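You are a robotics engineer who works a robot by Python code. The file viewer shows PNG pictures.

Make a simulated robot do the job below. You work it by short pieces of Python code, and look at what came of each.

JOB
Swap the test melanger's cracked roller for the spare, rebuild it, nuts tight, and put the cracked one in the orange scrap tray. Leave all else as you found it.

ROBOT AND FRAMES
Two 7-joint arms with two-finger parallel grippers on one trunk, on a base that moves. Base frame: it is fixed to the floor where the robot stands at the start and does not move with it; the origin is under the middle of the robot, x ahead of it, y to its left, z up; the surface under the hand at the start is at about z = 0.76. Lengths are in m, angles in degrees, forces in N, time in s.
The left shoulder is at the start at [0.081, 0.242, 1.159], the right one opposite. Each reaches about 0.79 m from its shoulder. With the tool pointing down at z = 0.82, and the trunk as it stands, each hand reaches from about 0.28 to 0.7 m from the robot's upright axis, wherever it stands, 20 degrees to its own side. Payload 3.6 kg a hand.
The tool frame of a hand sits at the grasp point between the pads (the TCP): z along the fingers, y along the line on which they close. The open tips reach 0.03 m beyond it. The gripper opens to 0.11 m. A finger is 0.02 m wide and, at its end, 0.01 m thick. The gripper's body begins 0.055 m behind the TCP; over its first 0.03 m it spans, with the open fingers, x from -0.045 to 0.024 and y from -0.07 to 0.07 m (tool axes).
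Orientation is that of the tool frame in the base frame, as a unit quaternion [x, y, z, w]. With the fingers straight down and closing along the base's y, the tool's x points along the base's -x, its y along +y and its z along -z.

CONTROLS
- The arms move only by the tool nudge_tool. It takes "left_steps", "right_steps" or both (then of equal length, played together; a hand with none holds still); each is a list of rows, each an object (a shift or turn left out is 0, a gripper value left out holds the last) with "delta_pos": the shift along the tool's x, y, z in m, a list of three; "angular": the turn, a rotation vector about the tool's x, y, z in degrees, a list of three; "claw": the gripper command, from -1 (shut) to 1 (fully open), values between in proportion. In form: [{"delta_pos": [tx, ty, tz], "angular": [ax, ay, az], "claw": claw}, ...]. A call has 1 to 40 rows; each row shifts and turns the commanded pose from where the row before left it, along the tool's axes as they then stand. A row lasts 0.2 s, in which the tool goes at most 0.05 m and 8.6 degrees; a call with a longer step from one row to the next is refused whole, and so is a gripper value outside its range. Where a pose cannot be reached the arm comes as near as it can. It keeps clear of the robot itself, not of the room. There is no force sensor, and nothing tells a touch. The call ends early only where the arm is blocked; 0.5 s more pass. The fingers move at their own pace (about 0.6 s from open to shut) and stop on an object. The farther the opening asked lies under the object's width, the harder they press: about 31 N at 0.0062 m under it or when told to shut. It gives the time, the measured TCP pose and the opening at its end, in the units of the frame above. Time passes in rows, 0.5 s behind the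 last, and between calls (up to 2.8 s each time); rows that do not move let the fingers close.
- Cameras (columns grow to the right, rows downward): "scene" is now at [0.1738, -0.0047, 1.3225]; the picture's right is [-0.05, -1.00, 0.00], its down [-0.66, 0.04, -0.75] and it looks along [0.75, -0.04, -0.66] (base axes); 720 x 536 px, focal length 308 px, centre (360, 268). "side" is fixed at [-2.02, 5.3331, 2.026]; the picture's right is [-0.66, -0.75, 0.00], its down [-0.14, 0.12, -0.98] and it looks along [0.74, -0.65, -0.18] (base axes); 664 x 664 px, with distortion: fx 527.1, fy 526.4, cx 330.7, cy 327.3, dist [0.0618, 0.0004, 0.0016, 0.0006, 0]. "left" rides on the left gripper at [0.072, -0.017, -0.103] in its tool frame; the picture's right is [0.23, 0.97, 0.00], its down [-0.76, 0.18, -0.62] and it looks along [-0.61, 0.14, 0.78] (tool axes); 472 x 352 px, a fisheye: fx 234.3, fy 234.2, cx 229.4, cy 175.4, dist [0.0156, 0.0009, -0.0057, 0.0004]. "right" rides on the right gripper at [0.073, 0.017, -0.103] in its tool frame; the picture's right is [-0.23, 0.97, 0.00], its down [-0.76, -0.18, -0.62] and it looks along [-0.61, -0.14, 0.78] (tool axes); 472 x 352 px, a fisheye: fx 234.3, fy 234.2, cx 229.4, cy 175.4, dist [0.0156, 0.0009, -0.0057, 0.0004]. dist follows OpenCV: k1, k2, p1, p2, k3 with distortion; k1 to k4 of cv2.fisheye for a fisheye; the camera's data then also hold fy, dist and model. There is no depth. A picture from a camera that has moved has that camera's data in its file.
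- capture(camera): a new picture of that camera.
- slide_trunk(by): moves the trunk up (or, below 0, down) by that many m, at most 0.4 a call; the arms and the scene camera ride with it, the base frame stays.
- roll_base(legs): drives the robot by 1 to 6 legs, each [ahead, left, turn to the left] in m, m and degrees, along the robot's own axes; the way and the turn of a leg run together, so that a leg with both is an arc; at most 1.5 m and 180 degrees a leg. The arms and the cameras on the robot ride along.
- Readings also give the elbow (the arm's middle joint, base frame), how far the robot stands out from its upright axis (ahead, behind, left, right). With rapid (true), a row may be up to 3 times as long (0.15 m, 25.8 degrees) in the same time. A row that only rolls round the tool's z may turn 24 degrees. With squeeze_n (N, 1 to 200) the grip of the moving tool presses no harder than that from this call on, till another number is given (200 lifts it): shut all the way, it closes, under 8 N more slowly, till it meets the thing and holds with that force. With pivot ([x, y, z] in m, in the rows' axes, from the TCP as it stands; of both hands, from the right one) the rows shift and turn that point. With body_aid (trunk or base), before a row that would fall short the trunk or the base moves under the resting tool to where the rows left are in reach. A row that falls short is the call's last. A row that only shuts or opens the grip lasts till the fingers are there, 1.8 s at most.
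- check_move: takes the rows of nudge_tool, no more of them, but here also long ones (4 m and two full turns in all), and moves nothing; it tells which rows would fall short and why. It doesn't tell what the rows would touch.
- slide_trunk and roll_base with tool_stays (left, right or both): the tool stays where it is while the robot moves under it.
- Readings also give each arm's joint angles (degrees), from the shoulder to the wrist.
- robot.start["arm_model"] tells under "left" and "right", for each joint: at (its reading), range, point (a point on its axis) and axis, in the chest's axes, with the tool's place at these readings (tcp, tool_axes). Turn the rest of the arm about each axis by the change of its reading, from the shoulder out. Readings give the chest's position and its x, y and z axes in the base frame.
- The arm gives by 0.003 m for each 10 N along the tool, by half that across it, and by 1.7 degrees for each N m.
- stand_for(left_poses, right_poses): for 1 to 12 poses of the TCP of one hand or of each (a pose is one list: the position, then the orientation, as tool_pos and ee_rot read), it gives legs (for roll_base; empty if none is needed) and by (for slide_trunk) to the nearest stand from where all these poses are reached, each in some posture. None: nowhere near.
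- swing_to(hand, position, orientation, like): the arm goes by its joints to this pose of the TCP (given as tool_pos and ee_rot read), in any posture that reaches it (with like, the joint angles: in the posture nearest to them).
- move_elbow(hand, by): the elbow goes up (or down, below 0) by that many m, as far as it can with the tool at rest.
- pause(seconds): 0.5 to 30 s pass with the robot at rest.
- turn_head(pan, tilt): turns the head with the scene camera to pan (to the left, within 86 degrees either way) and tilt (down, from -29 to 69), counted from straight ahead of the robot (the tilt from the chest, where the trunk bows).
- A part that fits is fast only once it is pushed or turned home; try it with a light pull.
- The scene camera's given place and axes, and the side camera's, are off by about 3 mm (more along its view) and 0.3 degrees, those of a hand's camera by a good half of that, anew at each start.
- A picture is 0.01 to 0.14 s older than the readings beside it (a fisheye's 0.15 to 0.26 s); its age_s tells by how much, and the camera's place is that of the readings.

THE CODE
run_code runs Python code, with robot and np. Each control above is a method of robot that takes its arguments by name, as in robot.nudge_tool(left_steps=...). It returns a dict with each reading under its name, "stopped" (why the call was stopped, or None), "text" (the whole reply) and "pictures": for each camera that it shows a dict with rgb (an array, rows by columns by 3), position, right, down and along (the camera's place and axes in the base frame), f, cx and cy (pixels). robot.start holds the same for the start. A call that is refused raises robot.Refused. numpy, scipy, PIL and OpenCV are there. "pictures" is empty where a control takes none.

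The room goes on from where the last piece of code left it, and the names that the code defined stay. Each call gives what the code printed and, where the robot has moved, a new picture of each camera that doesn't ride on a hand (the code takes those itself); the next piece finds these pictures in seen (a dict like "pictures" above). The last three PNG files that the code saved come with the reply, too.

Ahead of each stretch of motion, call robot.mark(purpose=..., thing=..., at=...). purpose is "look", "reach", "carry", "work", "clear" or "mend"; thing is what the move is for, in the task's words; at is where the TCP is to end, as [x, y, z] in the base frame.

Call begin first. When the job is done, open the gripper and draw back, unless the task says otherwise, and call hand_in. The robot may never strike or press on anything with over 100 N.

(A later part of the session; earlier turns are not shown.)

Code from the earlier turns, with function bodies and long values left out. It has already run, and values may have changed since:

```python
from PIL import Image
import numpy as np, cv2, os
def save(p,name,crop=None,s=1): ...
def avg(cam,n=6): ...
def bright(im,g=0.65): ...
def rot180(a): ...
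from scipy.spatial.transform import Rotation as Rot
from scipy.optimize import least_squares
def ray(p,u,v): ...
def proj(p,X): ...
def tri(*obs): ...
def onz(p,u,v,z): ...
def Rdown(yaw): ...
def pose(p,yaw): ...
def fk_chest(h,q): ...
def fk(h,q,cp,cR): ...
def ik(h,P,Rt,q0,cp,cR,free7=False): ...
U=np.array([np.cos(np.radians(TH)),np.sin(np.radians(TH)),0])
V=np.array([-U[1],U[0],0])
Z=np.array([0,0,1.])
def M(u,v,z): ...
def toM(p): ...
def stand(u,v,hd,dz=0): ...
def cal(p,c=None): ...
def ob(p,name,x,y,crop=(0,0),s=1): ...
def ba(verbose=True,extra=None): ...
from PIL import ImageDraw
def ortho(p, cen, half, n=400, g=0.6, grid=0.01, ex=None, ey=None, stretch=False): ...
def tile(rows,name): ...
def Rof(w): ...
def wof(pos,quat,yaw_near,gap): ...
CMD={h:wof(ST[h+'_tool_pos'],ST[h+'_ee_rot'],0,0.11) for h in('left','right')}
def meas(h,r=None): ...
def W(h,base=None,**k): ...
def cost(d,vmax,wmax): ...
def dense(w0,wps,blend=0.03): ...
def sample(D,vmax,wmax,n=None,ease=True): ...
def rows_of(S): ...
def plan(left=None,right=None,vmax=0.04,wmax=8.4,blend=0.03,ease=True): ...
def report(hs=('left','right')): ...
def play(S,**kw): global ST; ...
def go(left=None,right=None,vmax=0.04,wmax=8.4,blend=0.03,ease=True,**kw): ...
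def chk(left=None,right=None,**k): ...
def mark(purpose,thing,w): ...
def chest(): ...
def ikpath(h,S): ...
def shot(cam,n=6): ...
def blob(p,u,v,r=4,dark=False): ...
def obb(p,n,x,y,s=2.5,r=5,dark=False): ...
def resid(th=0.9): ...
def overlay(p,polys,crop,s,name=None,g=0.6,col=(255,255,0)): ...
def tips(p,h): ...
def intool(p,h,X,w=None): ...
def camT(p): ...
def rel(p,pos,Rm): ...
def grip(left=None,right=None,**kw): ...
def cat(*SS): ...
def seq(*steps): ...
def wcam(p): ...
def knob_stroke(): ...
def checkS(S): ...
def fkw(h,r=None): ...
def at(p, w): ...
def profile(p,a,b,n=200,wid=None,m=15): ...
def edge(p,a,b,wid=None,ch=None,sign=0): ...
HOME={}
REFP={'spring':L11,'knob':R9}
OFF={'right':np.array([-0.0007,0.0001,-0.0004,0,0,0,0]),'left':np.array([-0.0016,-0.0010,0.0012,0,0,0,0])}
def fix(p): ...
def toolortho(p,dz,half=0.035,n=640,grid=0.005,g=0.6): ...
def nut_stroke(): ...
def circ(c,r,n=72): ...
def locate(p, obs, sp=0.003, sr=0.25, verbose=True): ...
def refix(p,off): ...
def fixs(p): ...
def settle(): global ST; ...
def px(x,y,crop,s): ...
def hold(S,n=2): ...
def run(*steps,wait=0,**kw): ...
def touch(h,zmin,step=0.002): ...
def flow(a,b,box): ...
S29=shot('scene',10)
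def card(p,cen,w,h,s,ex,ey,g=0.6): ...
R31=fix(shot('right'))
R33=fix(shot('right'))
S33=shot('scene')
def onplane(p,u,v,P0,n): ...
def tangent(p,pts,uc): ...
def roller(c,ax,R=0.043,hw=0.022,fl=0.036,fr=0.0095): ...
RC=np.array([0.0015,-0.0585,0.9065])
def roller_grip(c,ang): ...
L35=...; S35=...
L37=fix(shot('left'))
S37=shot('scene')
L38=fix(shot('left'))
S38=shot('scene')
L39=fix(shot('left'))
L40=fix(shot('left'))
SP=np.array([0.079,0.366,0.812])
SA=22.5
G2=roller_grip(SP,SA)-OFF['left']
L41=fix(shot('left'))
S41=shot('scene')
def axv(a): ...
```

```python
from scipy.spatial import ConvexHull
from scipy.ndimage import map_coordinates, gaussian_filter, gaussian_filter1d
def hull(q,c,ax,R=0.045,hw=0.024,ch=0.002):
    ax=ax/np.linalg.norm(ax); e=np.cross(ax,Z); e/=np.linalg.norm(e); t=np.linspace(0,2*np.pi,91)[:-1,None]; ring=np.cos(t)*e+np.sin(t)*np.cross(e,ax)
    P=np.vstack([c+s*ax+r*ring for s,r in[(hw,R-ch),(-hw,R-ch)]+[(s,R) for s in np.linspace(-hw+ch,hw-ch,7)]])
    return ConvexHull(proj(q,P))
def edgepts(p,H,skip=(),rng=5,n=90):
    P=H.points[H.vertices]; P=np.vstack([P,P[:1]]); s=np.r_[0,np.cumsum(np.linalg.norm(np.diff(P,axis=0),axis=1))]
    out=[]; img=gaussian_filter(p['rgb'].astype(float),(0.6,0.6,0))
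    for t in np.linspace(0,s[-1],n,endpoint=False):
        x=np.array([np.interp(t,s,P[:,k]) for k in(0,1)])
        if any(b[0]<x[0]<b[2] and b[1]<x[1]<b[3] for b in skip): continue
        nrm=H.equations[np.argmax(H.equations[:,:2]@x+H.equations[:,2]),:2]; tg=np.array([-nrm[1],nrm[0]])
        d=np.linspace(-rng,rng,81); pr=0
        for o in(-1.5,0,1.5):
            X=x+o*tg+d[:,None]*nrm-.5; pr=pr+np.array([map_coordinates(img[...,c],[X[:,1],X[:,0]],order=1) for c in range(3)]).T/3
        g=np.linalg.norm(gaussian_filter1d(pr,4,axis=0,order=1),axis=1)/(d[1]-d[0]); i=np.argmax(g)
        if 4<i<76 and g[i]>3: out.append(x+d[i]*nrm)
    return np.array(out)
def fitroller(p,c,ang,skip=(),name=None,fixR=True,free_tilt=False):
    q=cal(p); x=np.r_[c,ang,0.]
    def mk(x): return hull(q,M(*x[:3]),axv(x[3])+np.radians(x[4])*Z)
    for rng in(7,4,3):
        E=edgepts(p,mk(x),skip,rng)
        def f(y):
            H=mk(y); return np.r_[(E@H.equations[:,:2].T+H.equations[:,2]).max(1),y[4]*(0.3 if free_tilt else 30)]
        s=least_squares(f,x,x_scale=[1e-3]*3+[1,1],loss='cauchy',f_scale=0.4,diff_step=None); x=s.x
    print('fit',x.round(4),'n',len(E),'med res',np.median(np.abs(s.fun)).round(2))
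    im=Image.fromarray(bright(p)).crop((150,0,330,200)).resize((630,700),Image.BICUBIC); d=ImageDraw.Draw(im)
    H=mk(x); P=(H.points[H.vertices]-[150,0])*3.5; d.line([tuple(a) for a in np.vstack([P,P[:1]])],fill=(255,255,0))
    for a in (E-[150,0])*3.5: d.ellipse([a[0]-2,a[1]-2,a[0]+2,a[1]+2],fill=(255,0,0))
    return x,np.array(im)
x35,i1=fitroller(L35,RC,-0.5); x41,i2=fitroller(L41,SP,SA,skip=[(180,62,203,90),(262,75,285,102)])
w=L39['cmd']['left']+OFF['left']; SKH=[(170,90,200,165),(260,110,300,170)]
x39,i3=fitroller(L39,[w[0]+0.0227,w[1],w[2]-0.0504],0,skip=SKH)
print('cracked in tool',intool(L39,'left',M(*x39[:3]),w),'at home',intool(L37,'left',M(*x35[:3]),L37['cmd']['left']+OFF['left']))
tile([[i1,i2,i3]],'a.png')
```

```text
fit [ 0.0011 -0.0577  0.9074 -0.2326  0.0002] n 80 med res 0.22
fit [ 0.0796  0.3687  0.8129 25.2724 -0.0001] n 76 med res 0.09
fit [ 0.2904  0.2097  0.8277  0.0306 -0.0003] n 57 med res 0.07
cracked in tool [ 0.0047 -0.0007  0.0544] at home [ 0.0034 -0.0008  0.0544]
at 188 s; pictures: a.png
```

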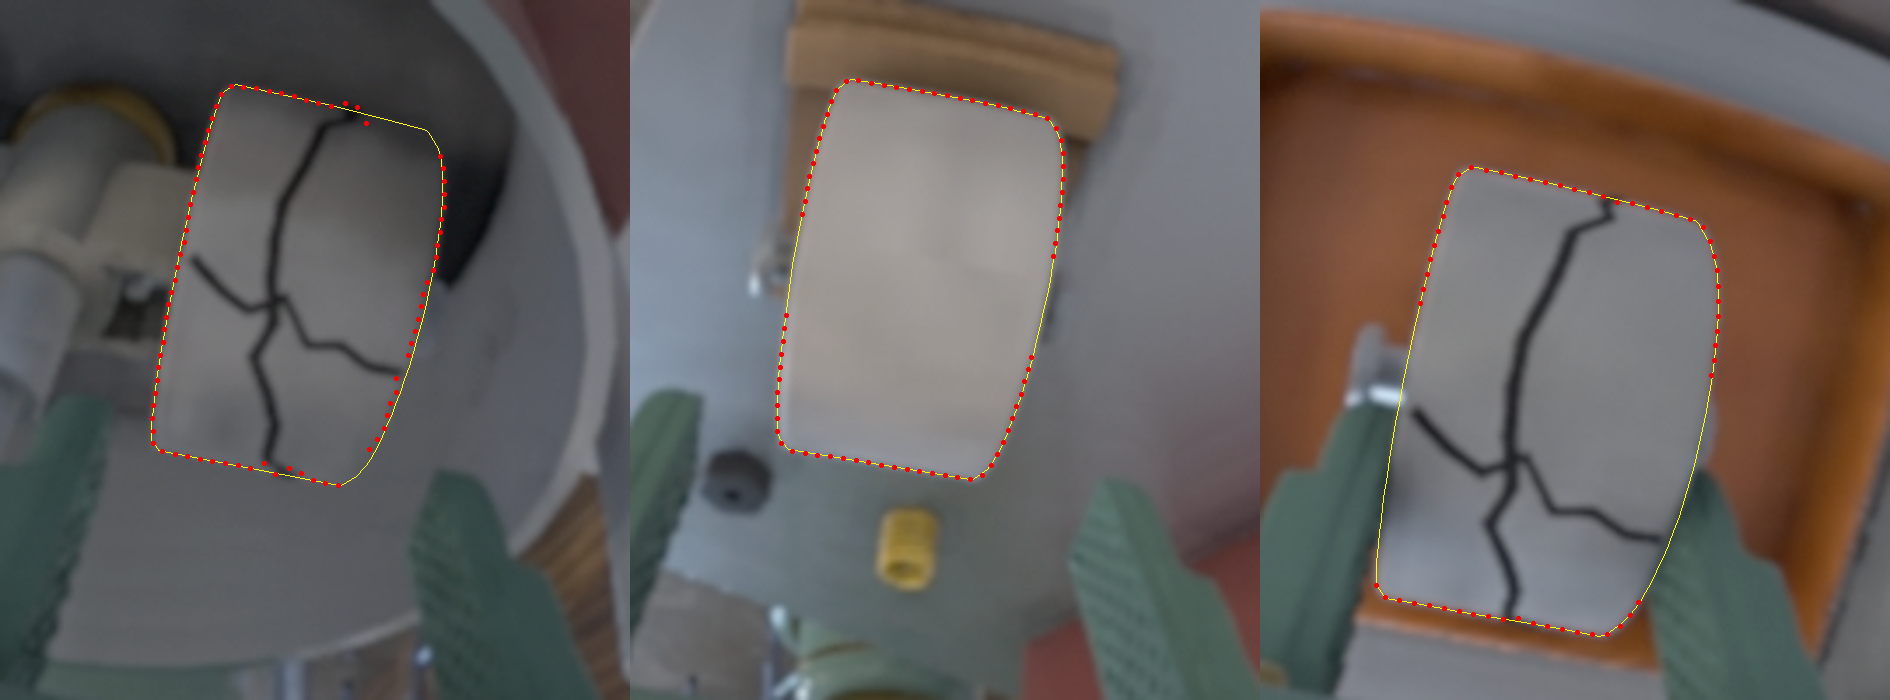

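```python
RT=np.array([0.0043,-0.0007,0.0544])
def grip_for(c,ang,rt):
    w=roller_grip(c,ang); w[:3]=toM(M(*c)-Rof(w).apply(rt)); return w-OFF['left']
G2=grip_for(x41[:3],x41[3],RT); G2[6]=0.06; print(G2)
run(dict(left=G2,vmax=0.014),('grip',{'left':0}))
mark('carry','spare roller into the melanger',HOME['roller'])
run(dict(left=dict(dz=0.03),vmax=0.012),wait=2)
L42=fix(shot('left')); w=L42['cmd']['left']+OFF['left']
x42,i1=fitroller(L42,toM(M(*w[:3])+Rof(w).apply(RT)),x41[3],skip=SKH,free_tilt=True); RT2=intool(L42,'left',M(*x42[:3]),w); print('spare in tool',RT2)
w=L38['cmd']['left']+OFF['left']; x38,i2=fitroller(L38,toM(M(*w[:3])+Rof(w).apply(RT)),-0.5,skip=SKH,free_tilt=True); RT1=intool(L38,'left',M(*x38[:3]),w); print('cracked in tool',RT1)
tile([[i1,i2]],'a.png')
```

```text
[  0.0979   0.3768   0.8652 205.2724 -21.7029 -10.2461   0.06  ]
t 189.9 rows 4 ["left joints allow a turn about the tool's z of: [180.0, -170.0]"]
left cmd [  0.0979   0.3768   0.8652 205.2724 -21.7029 -10.2461   0.    ] | err mm [-1.2 -1.9 -0.5] deg [-0.23  0.18 -0.09] gap 0.0478 | q [87.2, 44.5, -91.0, 67.9, -114.3, 114.0, 10.1]
t 191.3 rows 5 ["left joints allow a turn about the tool's z of: [180.0, -180.0]"]
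left cmd [  0.0979   0.3768   0.8952 205.2724 -21.7029 -10.2461   0.    ] | err mm [-1.6 -0.8 -2.8] deg [-0.09 -0.2   0.17] gap 0.0479 | q [90.9, 45.4, -91.9, 69.9, -114.6, 117.9, 9.8]
fit [ 0.0791  0.3686  0.8435 25.5785  0.1767] n 57 med res 0.08
spare in tool [ 0.0037 -0.0009  0.0541]
fit [ 0.0019 -0.0574  0.9386 -0.8165  0.3221] n 49 med res 0.16
cracked in tool [ 0.0044 -0.0011  0.0549]
at 191 s; pictures: scene, side, a.png
```

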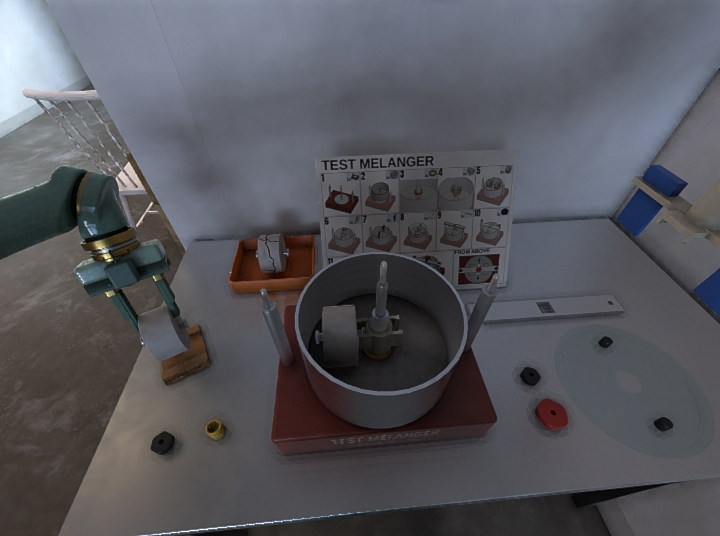

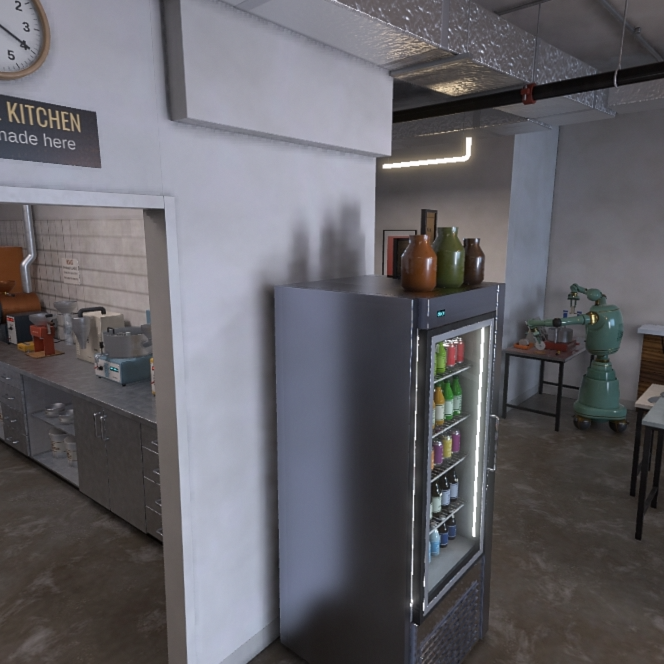

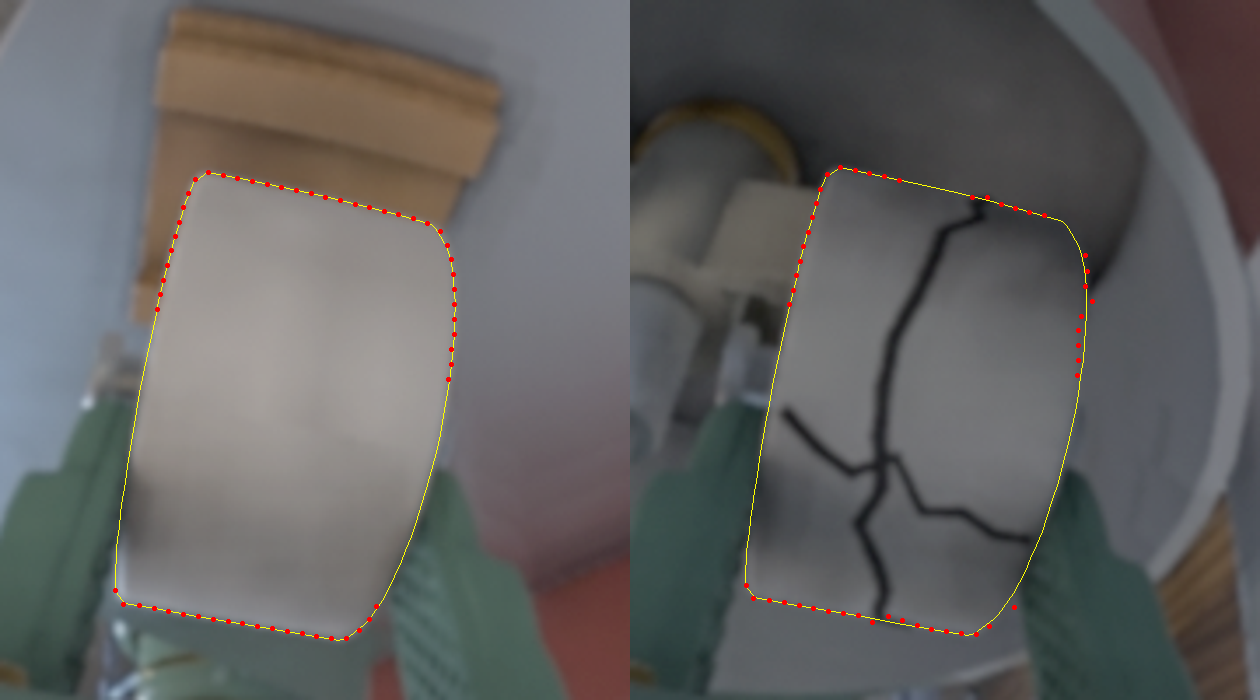

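```python
G3=W('left',HOME['roller'],du=0.0005,dv=0.0004,dz=-0.0008,yaw=179.7)
run(dict(left=[W('left',z=1.0),W('left',G3,u=0.06,v=0.27,z=1.19,yaw=188,tv=-3),W('left',G3,z=1.19),W('left',G3,z=1.02)],blend=0.03,vmax=0.032),dict(left=W('left',G3,dz=0.032),vmax=0.012),wait=2)
L43=fix(shot('left')); S43=shot('scene')
tile([[overlay(p,[],(110,15,260,150),4.4,g=0.5) for p in (L38,L43)],[overlay(p,[],(360,290,426,350),10,g=0.5) for p in (S38,S43)]],'a.png')
print('washer',flow(L38,L43,(148,20,200,50)),'hub',flow(L38,L43,(112,55,175,100)),'collar',flow(L38,L43,(110,100,160,150)),'post',flow(L38,L43,(325,130,370,200)))
```

```text
t 198.4 rows 32 ["left joints allow a turn about the tool's z of: [190.0, -150.0]"]
left cmd [  0.0223  -0.0573   0.9905 179.7    -23.9991   0.2094   0.    ] | err mm [-2.2 -2.  -0.3] deg [-0.1  -0.08  0.07] gap 0.0479 | q [103.2, -14.5, -94.5, 51.7, -103.4, 120.6, 25.4]
washer (array([ 0.09, -0.97]), 0.99) hub (array([-0.5 , -0.66]), 0.995) collar (array([-0.52, -0.31]), 0.99) post (array([0.9 , 0.25]), 0.982)
at 198 s; pictures: scene, side, a.png
```

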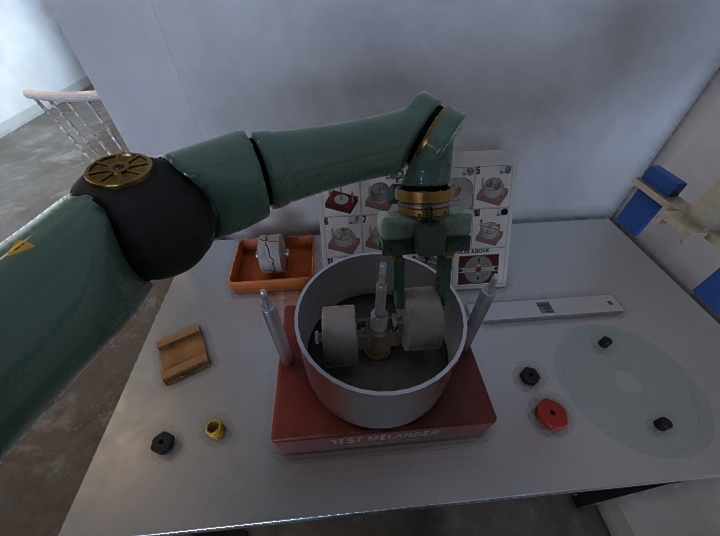

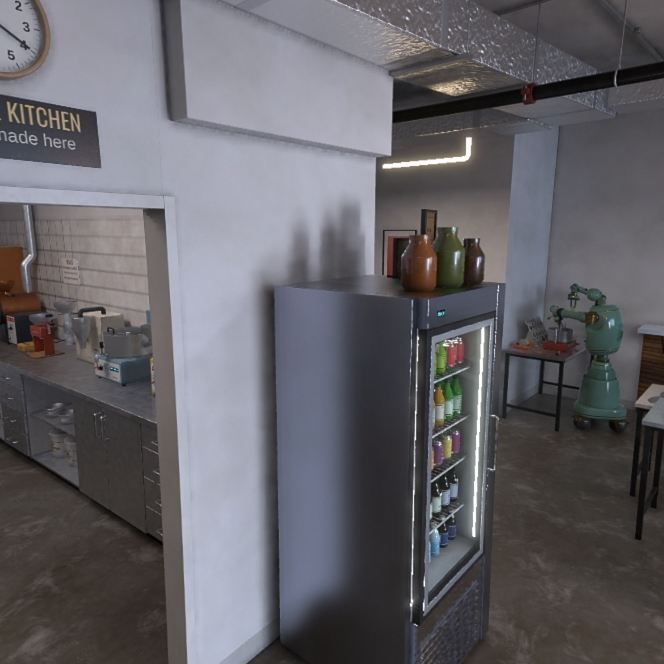

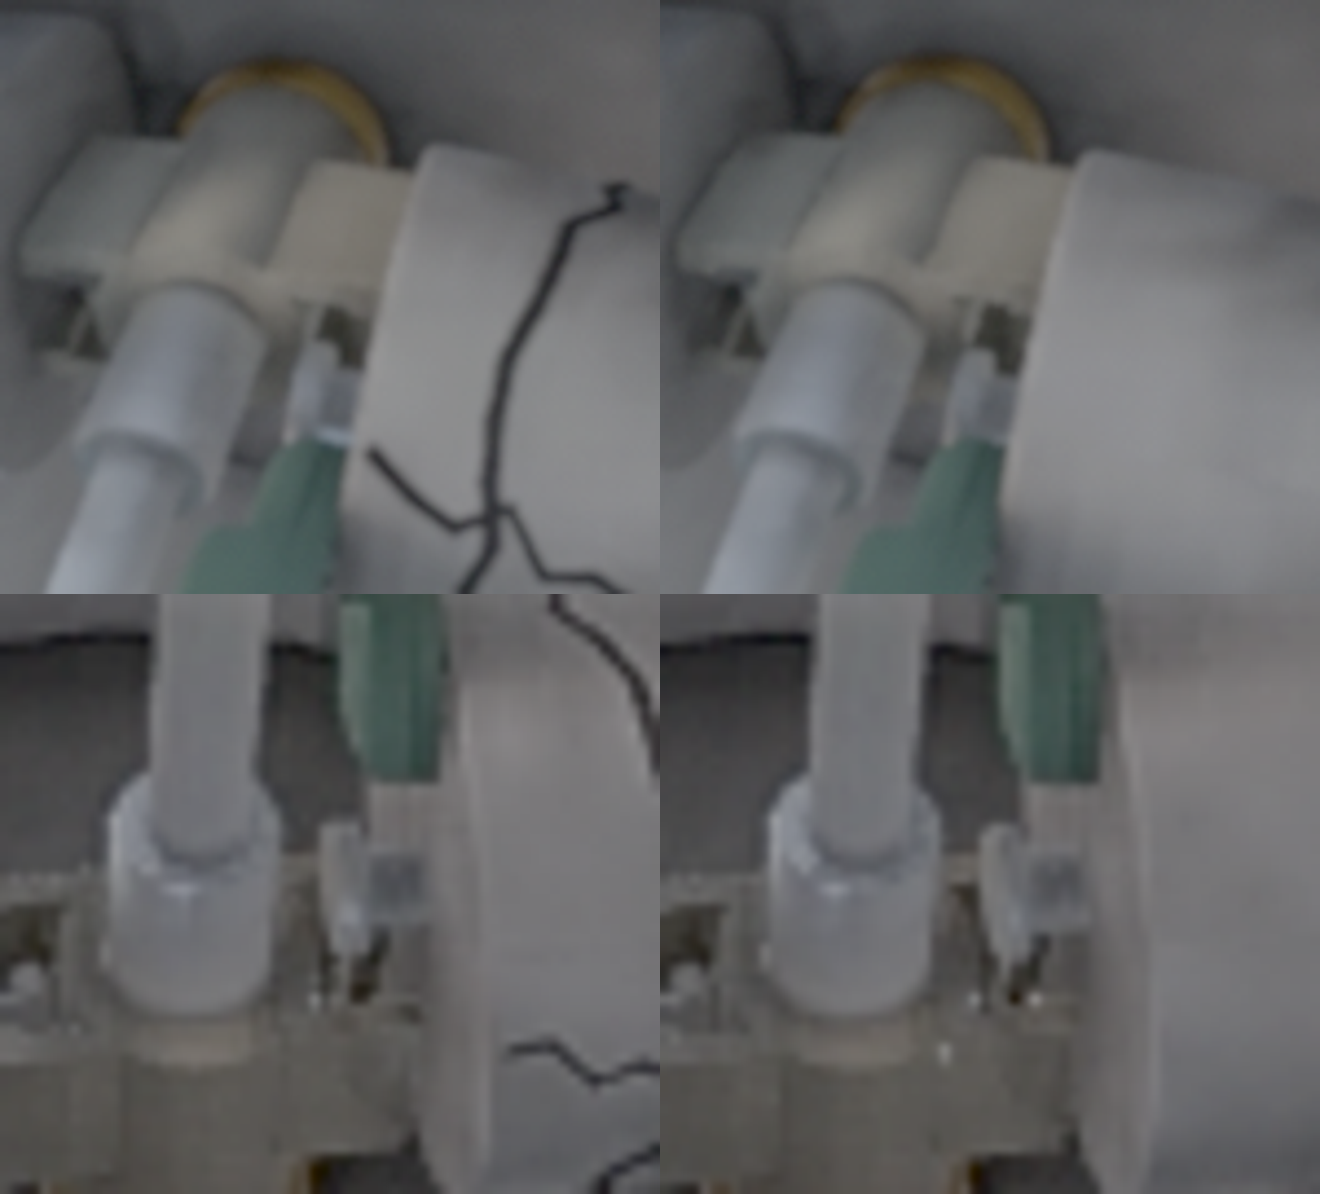

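```python
G3[0]+=0.0007
run(dict(left=W('left',G3,dz=0.027),vmax=0.005),dict(left=W('left',G3,dz=0.012),vmax=0.004,ease=False),wait=1)
e=meas('left')-CMD['left']; assert e[2]<0.0035
run(dict(left=W('left',G3,dz=-0.001),vmax=0.004),wait=2)
L44=fix(shot('left')); S44=shot('scene')
tile([[overlay(p,[],(110,15,330,190),3,g=0.5) for p in (L37,L44)],[overlay(p,[],(350,280,460,370),6,g=0.5) for p in (S37,S44)]],'a.png')
print('washer',flow(L37,L44,(135,35,195,65)),'hub',flow(L37,L44,(110,75,180,108)))
```

```text
t 199.9 rows 7 ["left joints allow a turn about the tool's z of: [200.0, -150.0]"]
left cmd [  0.023   -0.0573   0.9705 179.7    -23.9991   0.2094   0.    ] | err mm [-2.3 -0.6 -0.4] deg [-0.1  -0.09 -0.04] gap 0.0479 | q [100.9, -14.6, -95.3, 51.5, -103.9, 118.5, 26.0]
t 201.4 rows 7 ["left joints allow a turn about the tool's z of: [200.0, -150.0]"]
left cmd [  0.023   -0.0573   0.9575 179.7    -23.9991   0.2094   0.    ] | err mm [-2.2 -0.7  0.5] deg [-0.1  -0.22 -0.26] gap 0.0479 | q [99.6, -14.6, -95.6, 51.3, -104.1, 117.3, 26.2]
washer (array([-0.27,  1.28]), 0.988) hub (array([0.1 , 1.98]), 0.988)
at 201 s; pictures: scene, side, a.png
```

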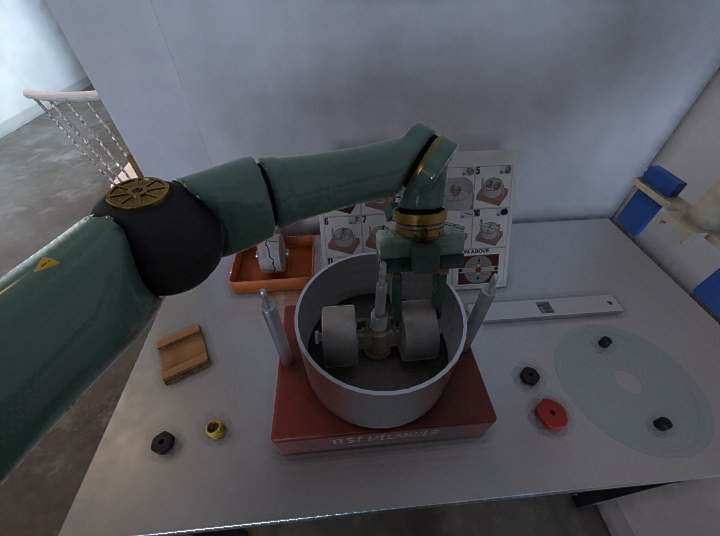

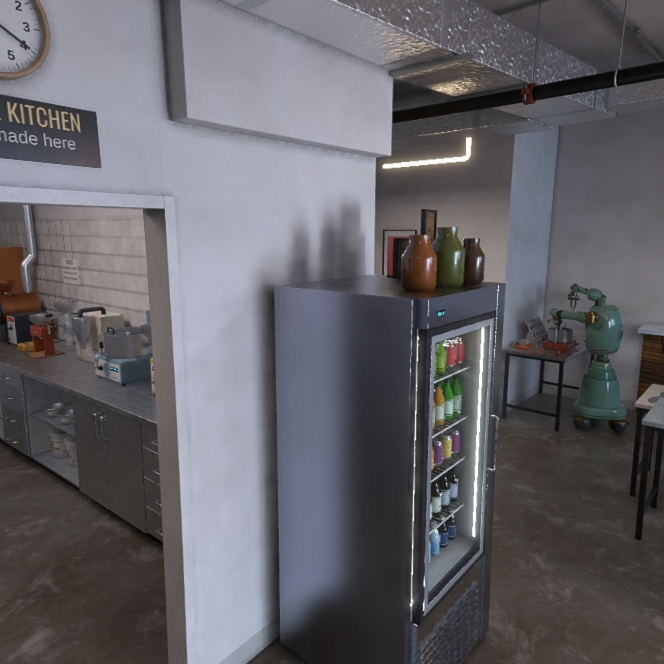

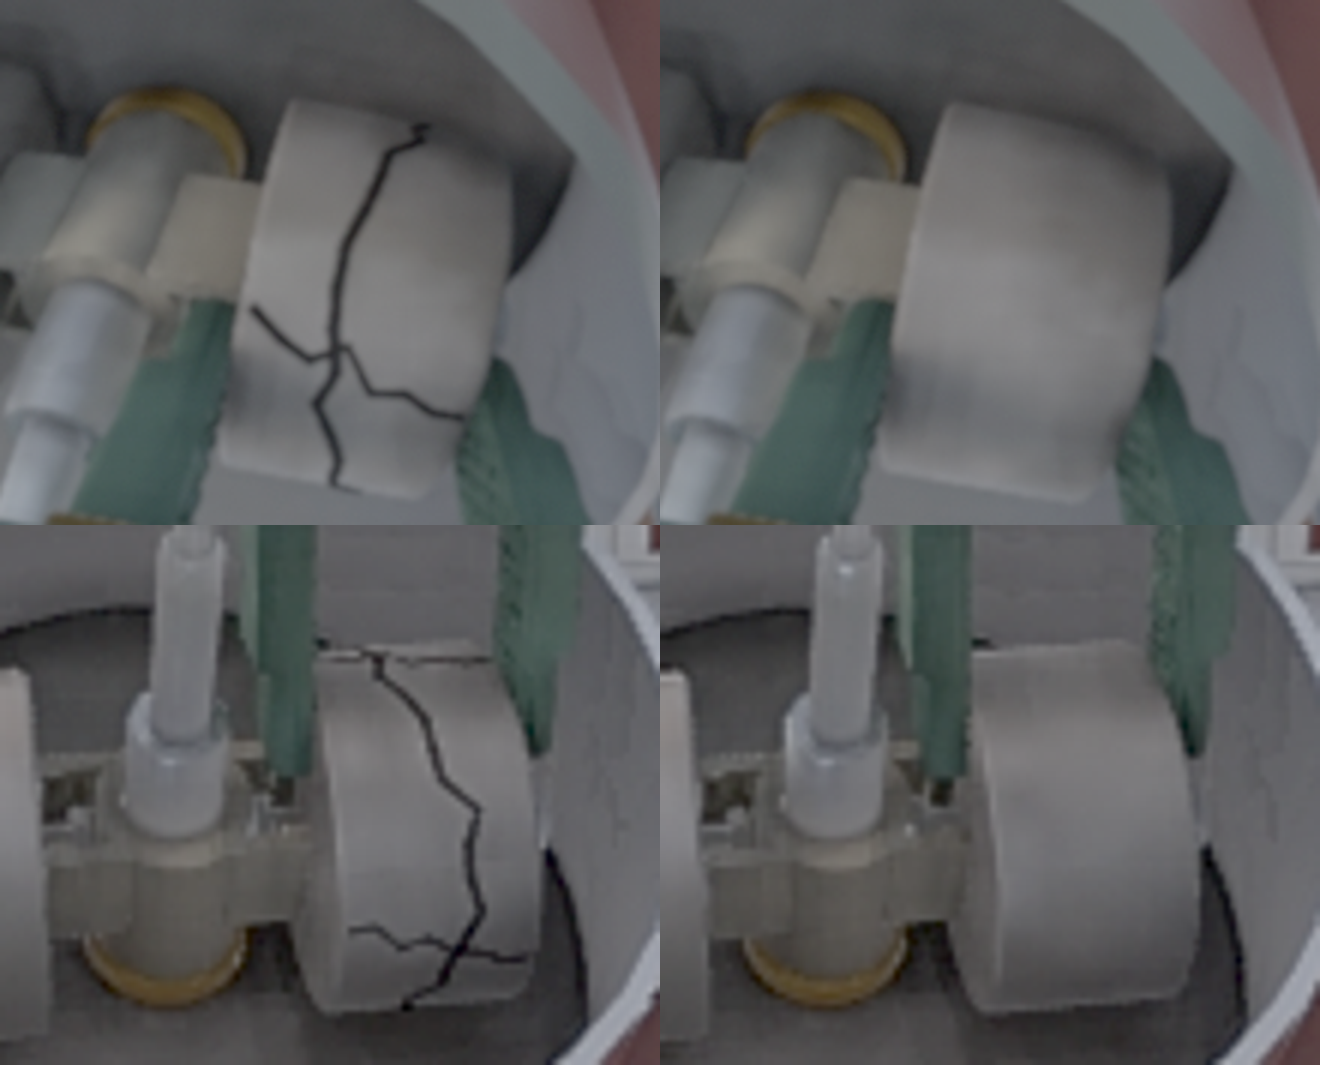

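```python
mark('work','spare roller: press home',G3)
play(hold(plan(left=W('left',G3,dz=-0.004)),1))
mark('clear','spare roller',[-0.03,0.32,1.03])
play(seq(dict(left=dict(z=G3[2])),('grip',{'left':0.058})))
run(dict(left=dict(dz=0.041),vmax=0.015),wait=2)
L45=fix(shot('left')); S45=shot('scene')
x45,i1=fitroller(L45,RC,-0.5); print(x35)
tile([[overlay(p,[],(110,0,330,160),3,g=0.5) for p in (L35,L45)],[overlay(p,[],(310,280,450,375),660/140,g=0.5) for p in (S35,S45)]],'a.png')
```

```text
t 201.9 rows 2 ["left joints allow a turn about the tool's z of: [200.0, -150.0]"]
left cmd [  0.023   -0.0573   0.9545 179.7    -23.9991   0.2094   0.    ] | err mm [-2.2 -0.7  3.5] deg [-0.1  -0.23 -0.38] gap 0.0479 | q [99.5, -14.8, -95.7, 50.8, -104.1, 117.3, 25.9]
t 202.7 rows 2 ["left joints allow a turn about the tool's z of: [200.0, -150.0]"]
left cmd [  0.023   -0.0573   0.9585 179.7    -23.9991   0.2094   0.058 ] | err mm [-2.8 -1.8 -2.6] deg [ 0.01 -0.18  0.17] gap 0.0579 | q [99.7, -14.9, -96.0, 50.9, -104.1, 117.6, 26.1]
t 204.0 rows 5 ["left joints allow a turn about the tool's z of: [190.0, -150.0]"]
left cmd [  0.023   -0.0573   0.9995 179.7    -23.9991   0.2094   0.058 ] | err mm [-3.9 -1.6 -0.5] deg [ 0.01 -0.18  0.17] gap 0.0579 | q [104.5, -14.8, -94.9, 51.3, -102.5, 121.5, 24.9]
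fit [ 0.0036 -0.0573  0.9061 -0.1967  0.0001] n 78 med res 0.16
[ 0.0011 -0.0577  0.9074 -0.2326  0.0002]
at 204 s; pictures: scene, side, a.png
```

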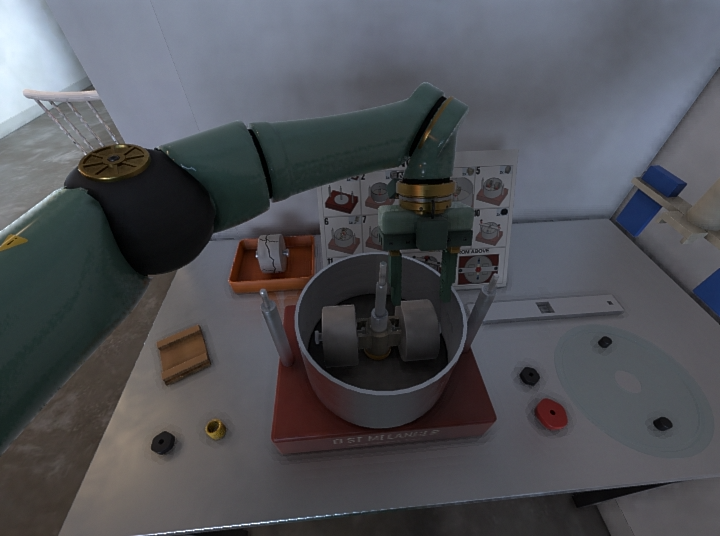

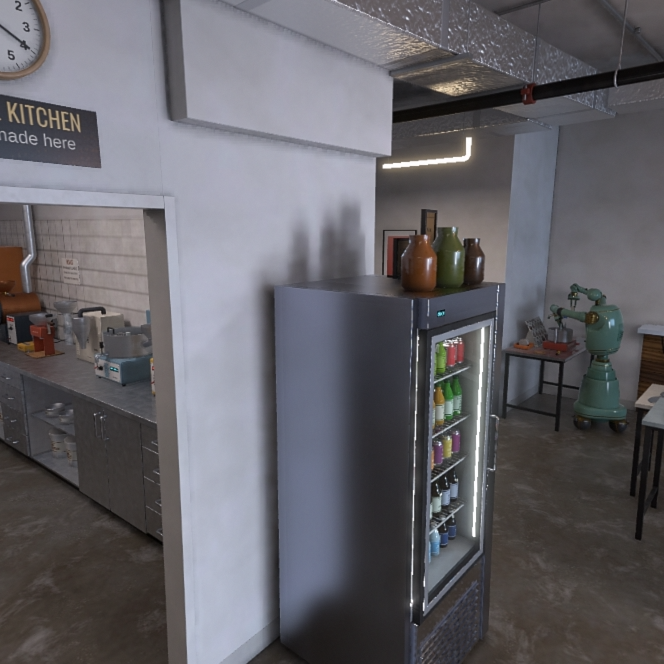

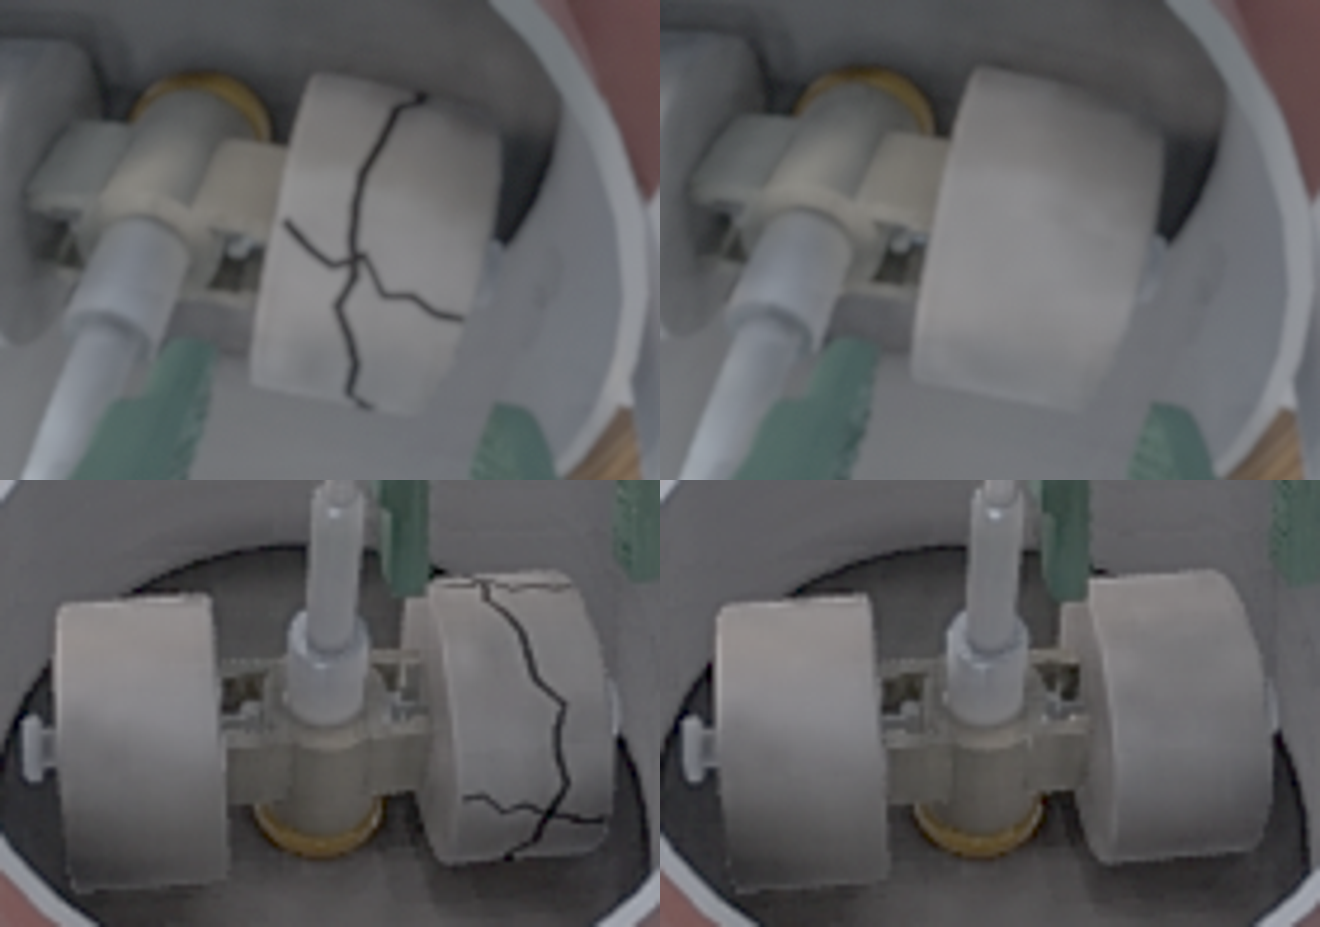

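```python
run(dict(left=[dict(z=1.125),dict(u=0.0,v=0.27,z=1.12,tu=0,tv=0,yaw=155),dict(u=-0.03,v=0.32,z=1.03,yaw=150,gap=0.07)],right=[dict(v=-0.33,z=1.20),dict(u=HOME['holder'][0],v=-0.15,z=1.21)],blend=0.03,vmax=0.04,ease=True))
mark('carry','scraper holder with its scrapers, back onto the shaft',HOME['holder'])
run(dict(right=W('right',HOME['holder'],z=1.21),vmax=0.03),wait=2)
R46=fix(shot('right')); S46=shot('scene')
print('roller',flow(R33,R46,(185,5,260,50)),'drum left',flow(R33,R46,(140,0,200,80)),'drum right',flow(R33,R46,(265,0,315,65)),'holder',flow(R33,R46,(195,85,255,175)),'card',flow(R33,R46,(330,10,420,70)))
print('scene holder',flow(S33,S46,(352,175,425,250)),'scene ref',flow(S33,S46,(270,395,500,460)))
tile([[overlay(p,[],(120,0,350,180),2.9,g=0.5) for p in (R33,R46)],[overlay(p,[],(315,170,450,380),667/135,g=0.5)[:700] for p in (S33,S46)]],'a.png')
```

```text
t 208.6 rows 15 ["left joints allow a turn about the tool's z of: [170.0, -200.0]", "right joints allow a turn about the tool's z of: [260.0, -90.0]"]
left cmd [ -0.03   0.32   1.03 150.     0.     0.     0.07] | err mm [-3.4 -2.2 -2.8] deg [ 0.07 -0.04 -0.11] gap 0.0701 | q [116.6, 63.6, -96.6, 128.4, -115.6, 112.2, -1.9]
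right cmd [  0.0047  -0.15     1.21   -90.4      0.       0.       0.    ] | err mm [-0.9 -0.5 -5.1] deg [-0.04 -0.09 -0.07] gap 0.0277 | q [137.8, 44.1, -94.4, 102.9, -106.9, 133.0, -76.6]
t 210.4 rows 9 ["right joints allow a turn about the tool's z of: [250.0, -110.0]"]
right cmd [  0.0047   0.0005   1.21   -90.4      0.       0.       0.    ] | err mm [-1.9 -0.2 -4.1] deg [-0.04 -0.09 -0.07] gap 0.0277 | q [132.3, 20.2, -87.1, 92.6, -103.7, 127.5, -58.5]
roller (array([ 0.19, -0.11]), 0.999) drum left (array([-0.01,  0.  ]), 0.999) drum right (array([ 0.09, -0.13]), 0.998) holder (array([0.08, 0.03]), 0.996) card (array([ 0.05, -0.14]), 0.995)
scene holder (array([-0.01,  0.8 ]), 0.979) scene ref (array([-0.18, -0.09]), 0.998)
at 210 s; pictures: scene, side, a.png
```

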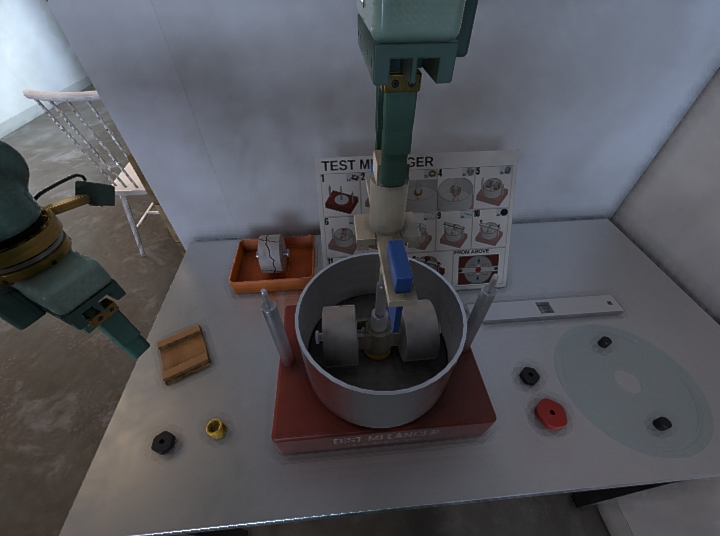

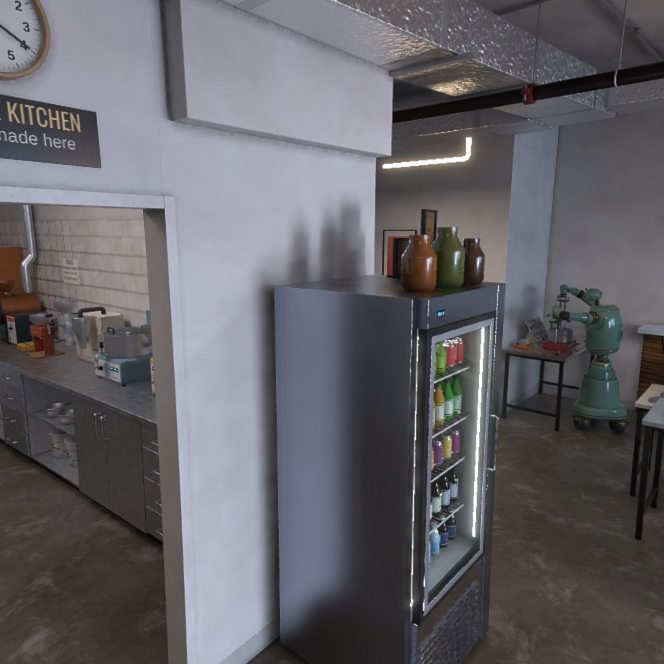

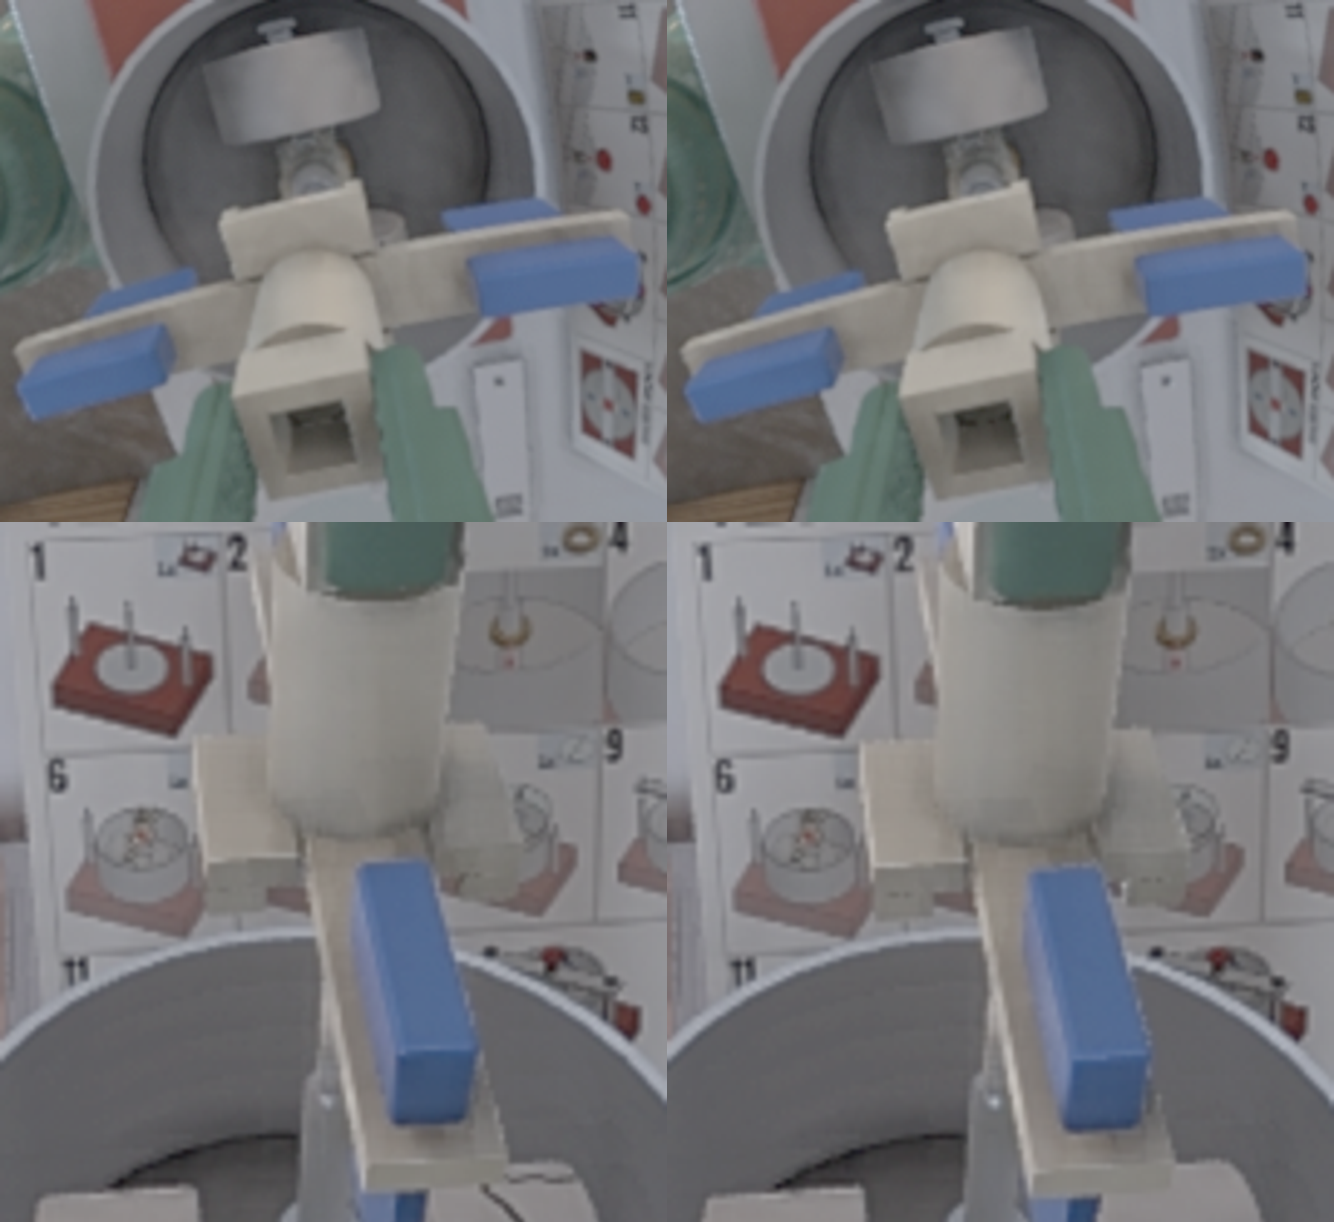

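```python
def lower(h,stages,free,tol=0.004):
    for z,v in stages:
        run({h:dict(z=z),'vmax':v})
        e=meas(h)[2]-CMD[h][2]-free
        if e>tol: print('caught by',e); return False
    return True
ok=lower('right',[(1.08,0.018),(1.048,0.009)],-0.004)
if ok:
    run(dict(right=dict(z=1.0255),vmax=0.006),wait=2)
R47=fix(shot('right')); S47=shot('scene')
print('roller',flow(R31,R47,(150,0,275,65)),'holder',flow(R31,R47,(195,85,255,175)),'rim',flow(R31,R47,(330,20,400,120)))
tile([[overlay(p,[],(110,0,360,220),2.6,g=0.5) for p in (R31,R47)],[overlay(p,[],(315,290,445,400),5,g=0.5) for p in (S29,S47)]],'a.png')
```

```text
t 212.7 rows 9 ["right joints allow a turn about the tool's z of: [240.0, -130.0]"]
right cmd [  0.0047   0.0005   1.08   -90.4      0.       0.       0.    ] | err mm [-2.3  0.1 -4.2] deg [-0.04 -0.09 -0.07] gap 0.0277 | q [116.7, 23.5, -89.3, 106.8, -110.2, 113.4, -43.1]
t 214.3 rows 5 ["right joints allow a turn about the tool's z of: [240.0, -130.0]"]
right cmd [  0.0047   0.0005   1.048  -90.4      0.       0.       0.    ] | err mm [-1.8  1.1 -3.5] deg [-0.04 -0.25 -0.06] gap 0.0277 | q [113.1, 23.7, -90.9, 108.6, -112.6, 110.1, -40.4]
t 216.1 rows 8 ["right joints allow a turn about the tool's z of: [240.0, -130.0]"]
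right cmd [  0.0047   0.0005   1.0255 -90.4      0.       0.       0.    ] | err mm [-2.   0.6 -1.4] deg [-0.04 -0.16  0.01] gap 0.0277 | q [110.8, 24.0, -92.0, 109.6, -114.2, 108.0, -38.9]
roller (array([-0.28,  0.43]), 0.999) holder (array([0.  , 0.02]), 0.989) rim (array([-0.38,  0.42]), 0.997)
at 216 s; pictures: scene, side, a.png
```

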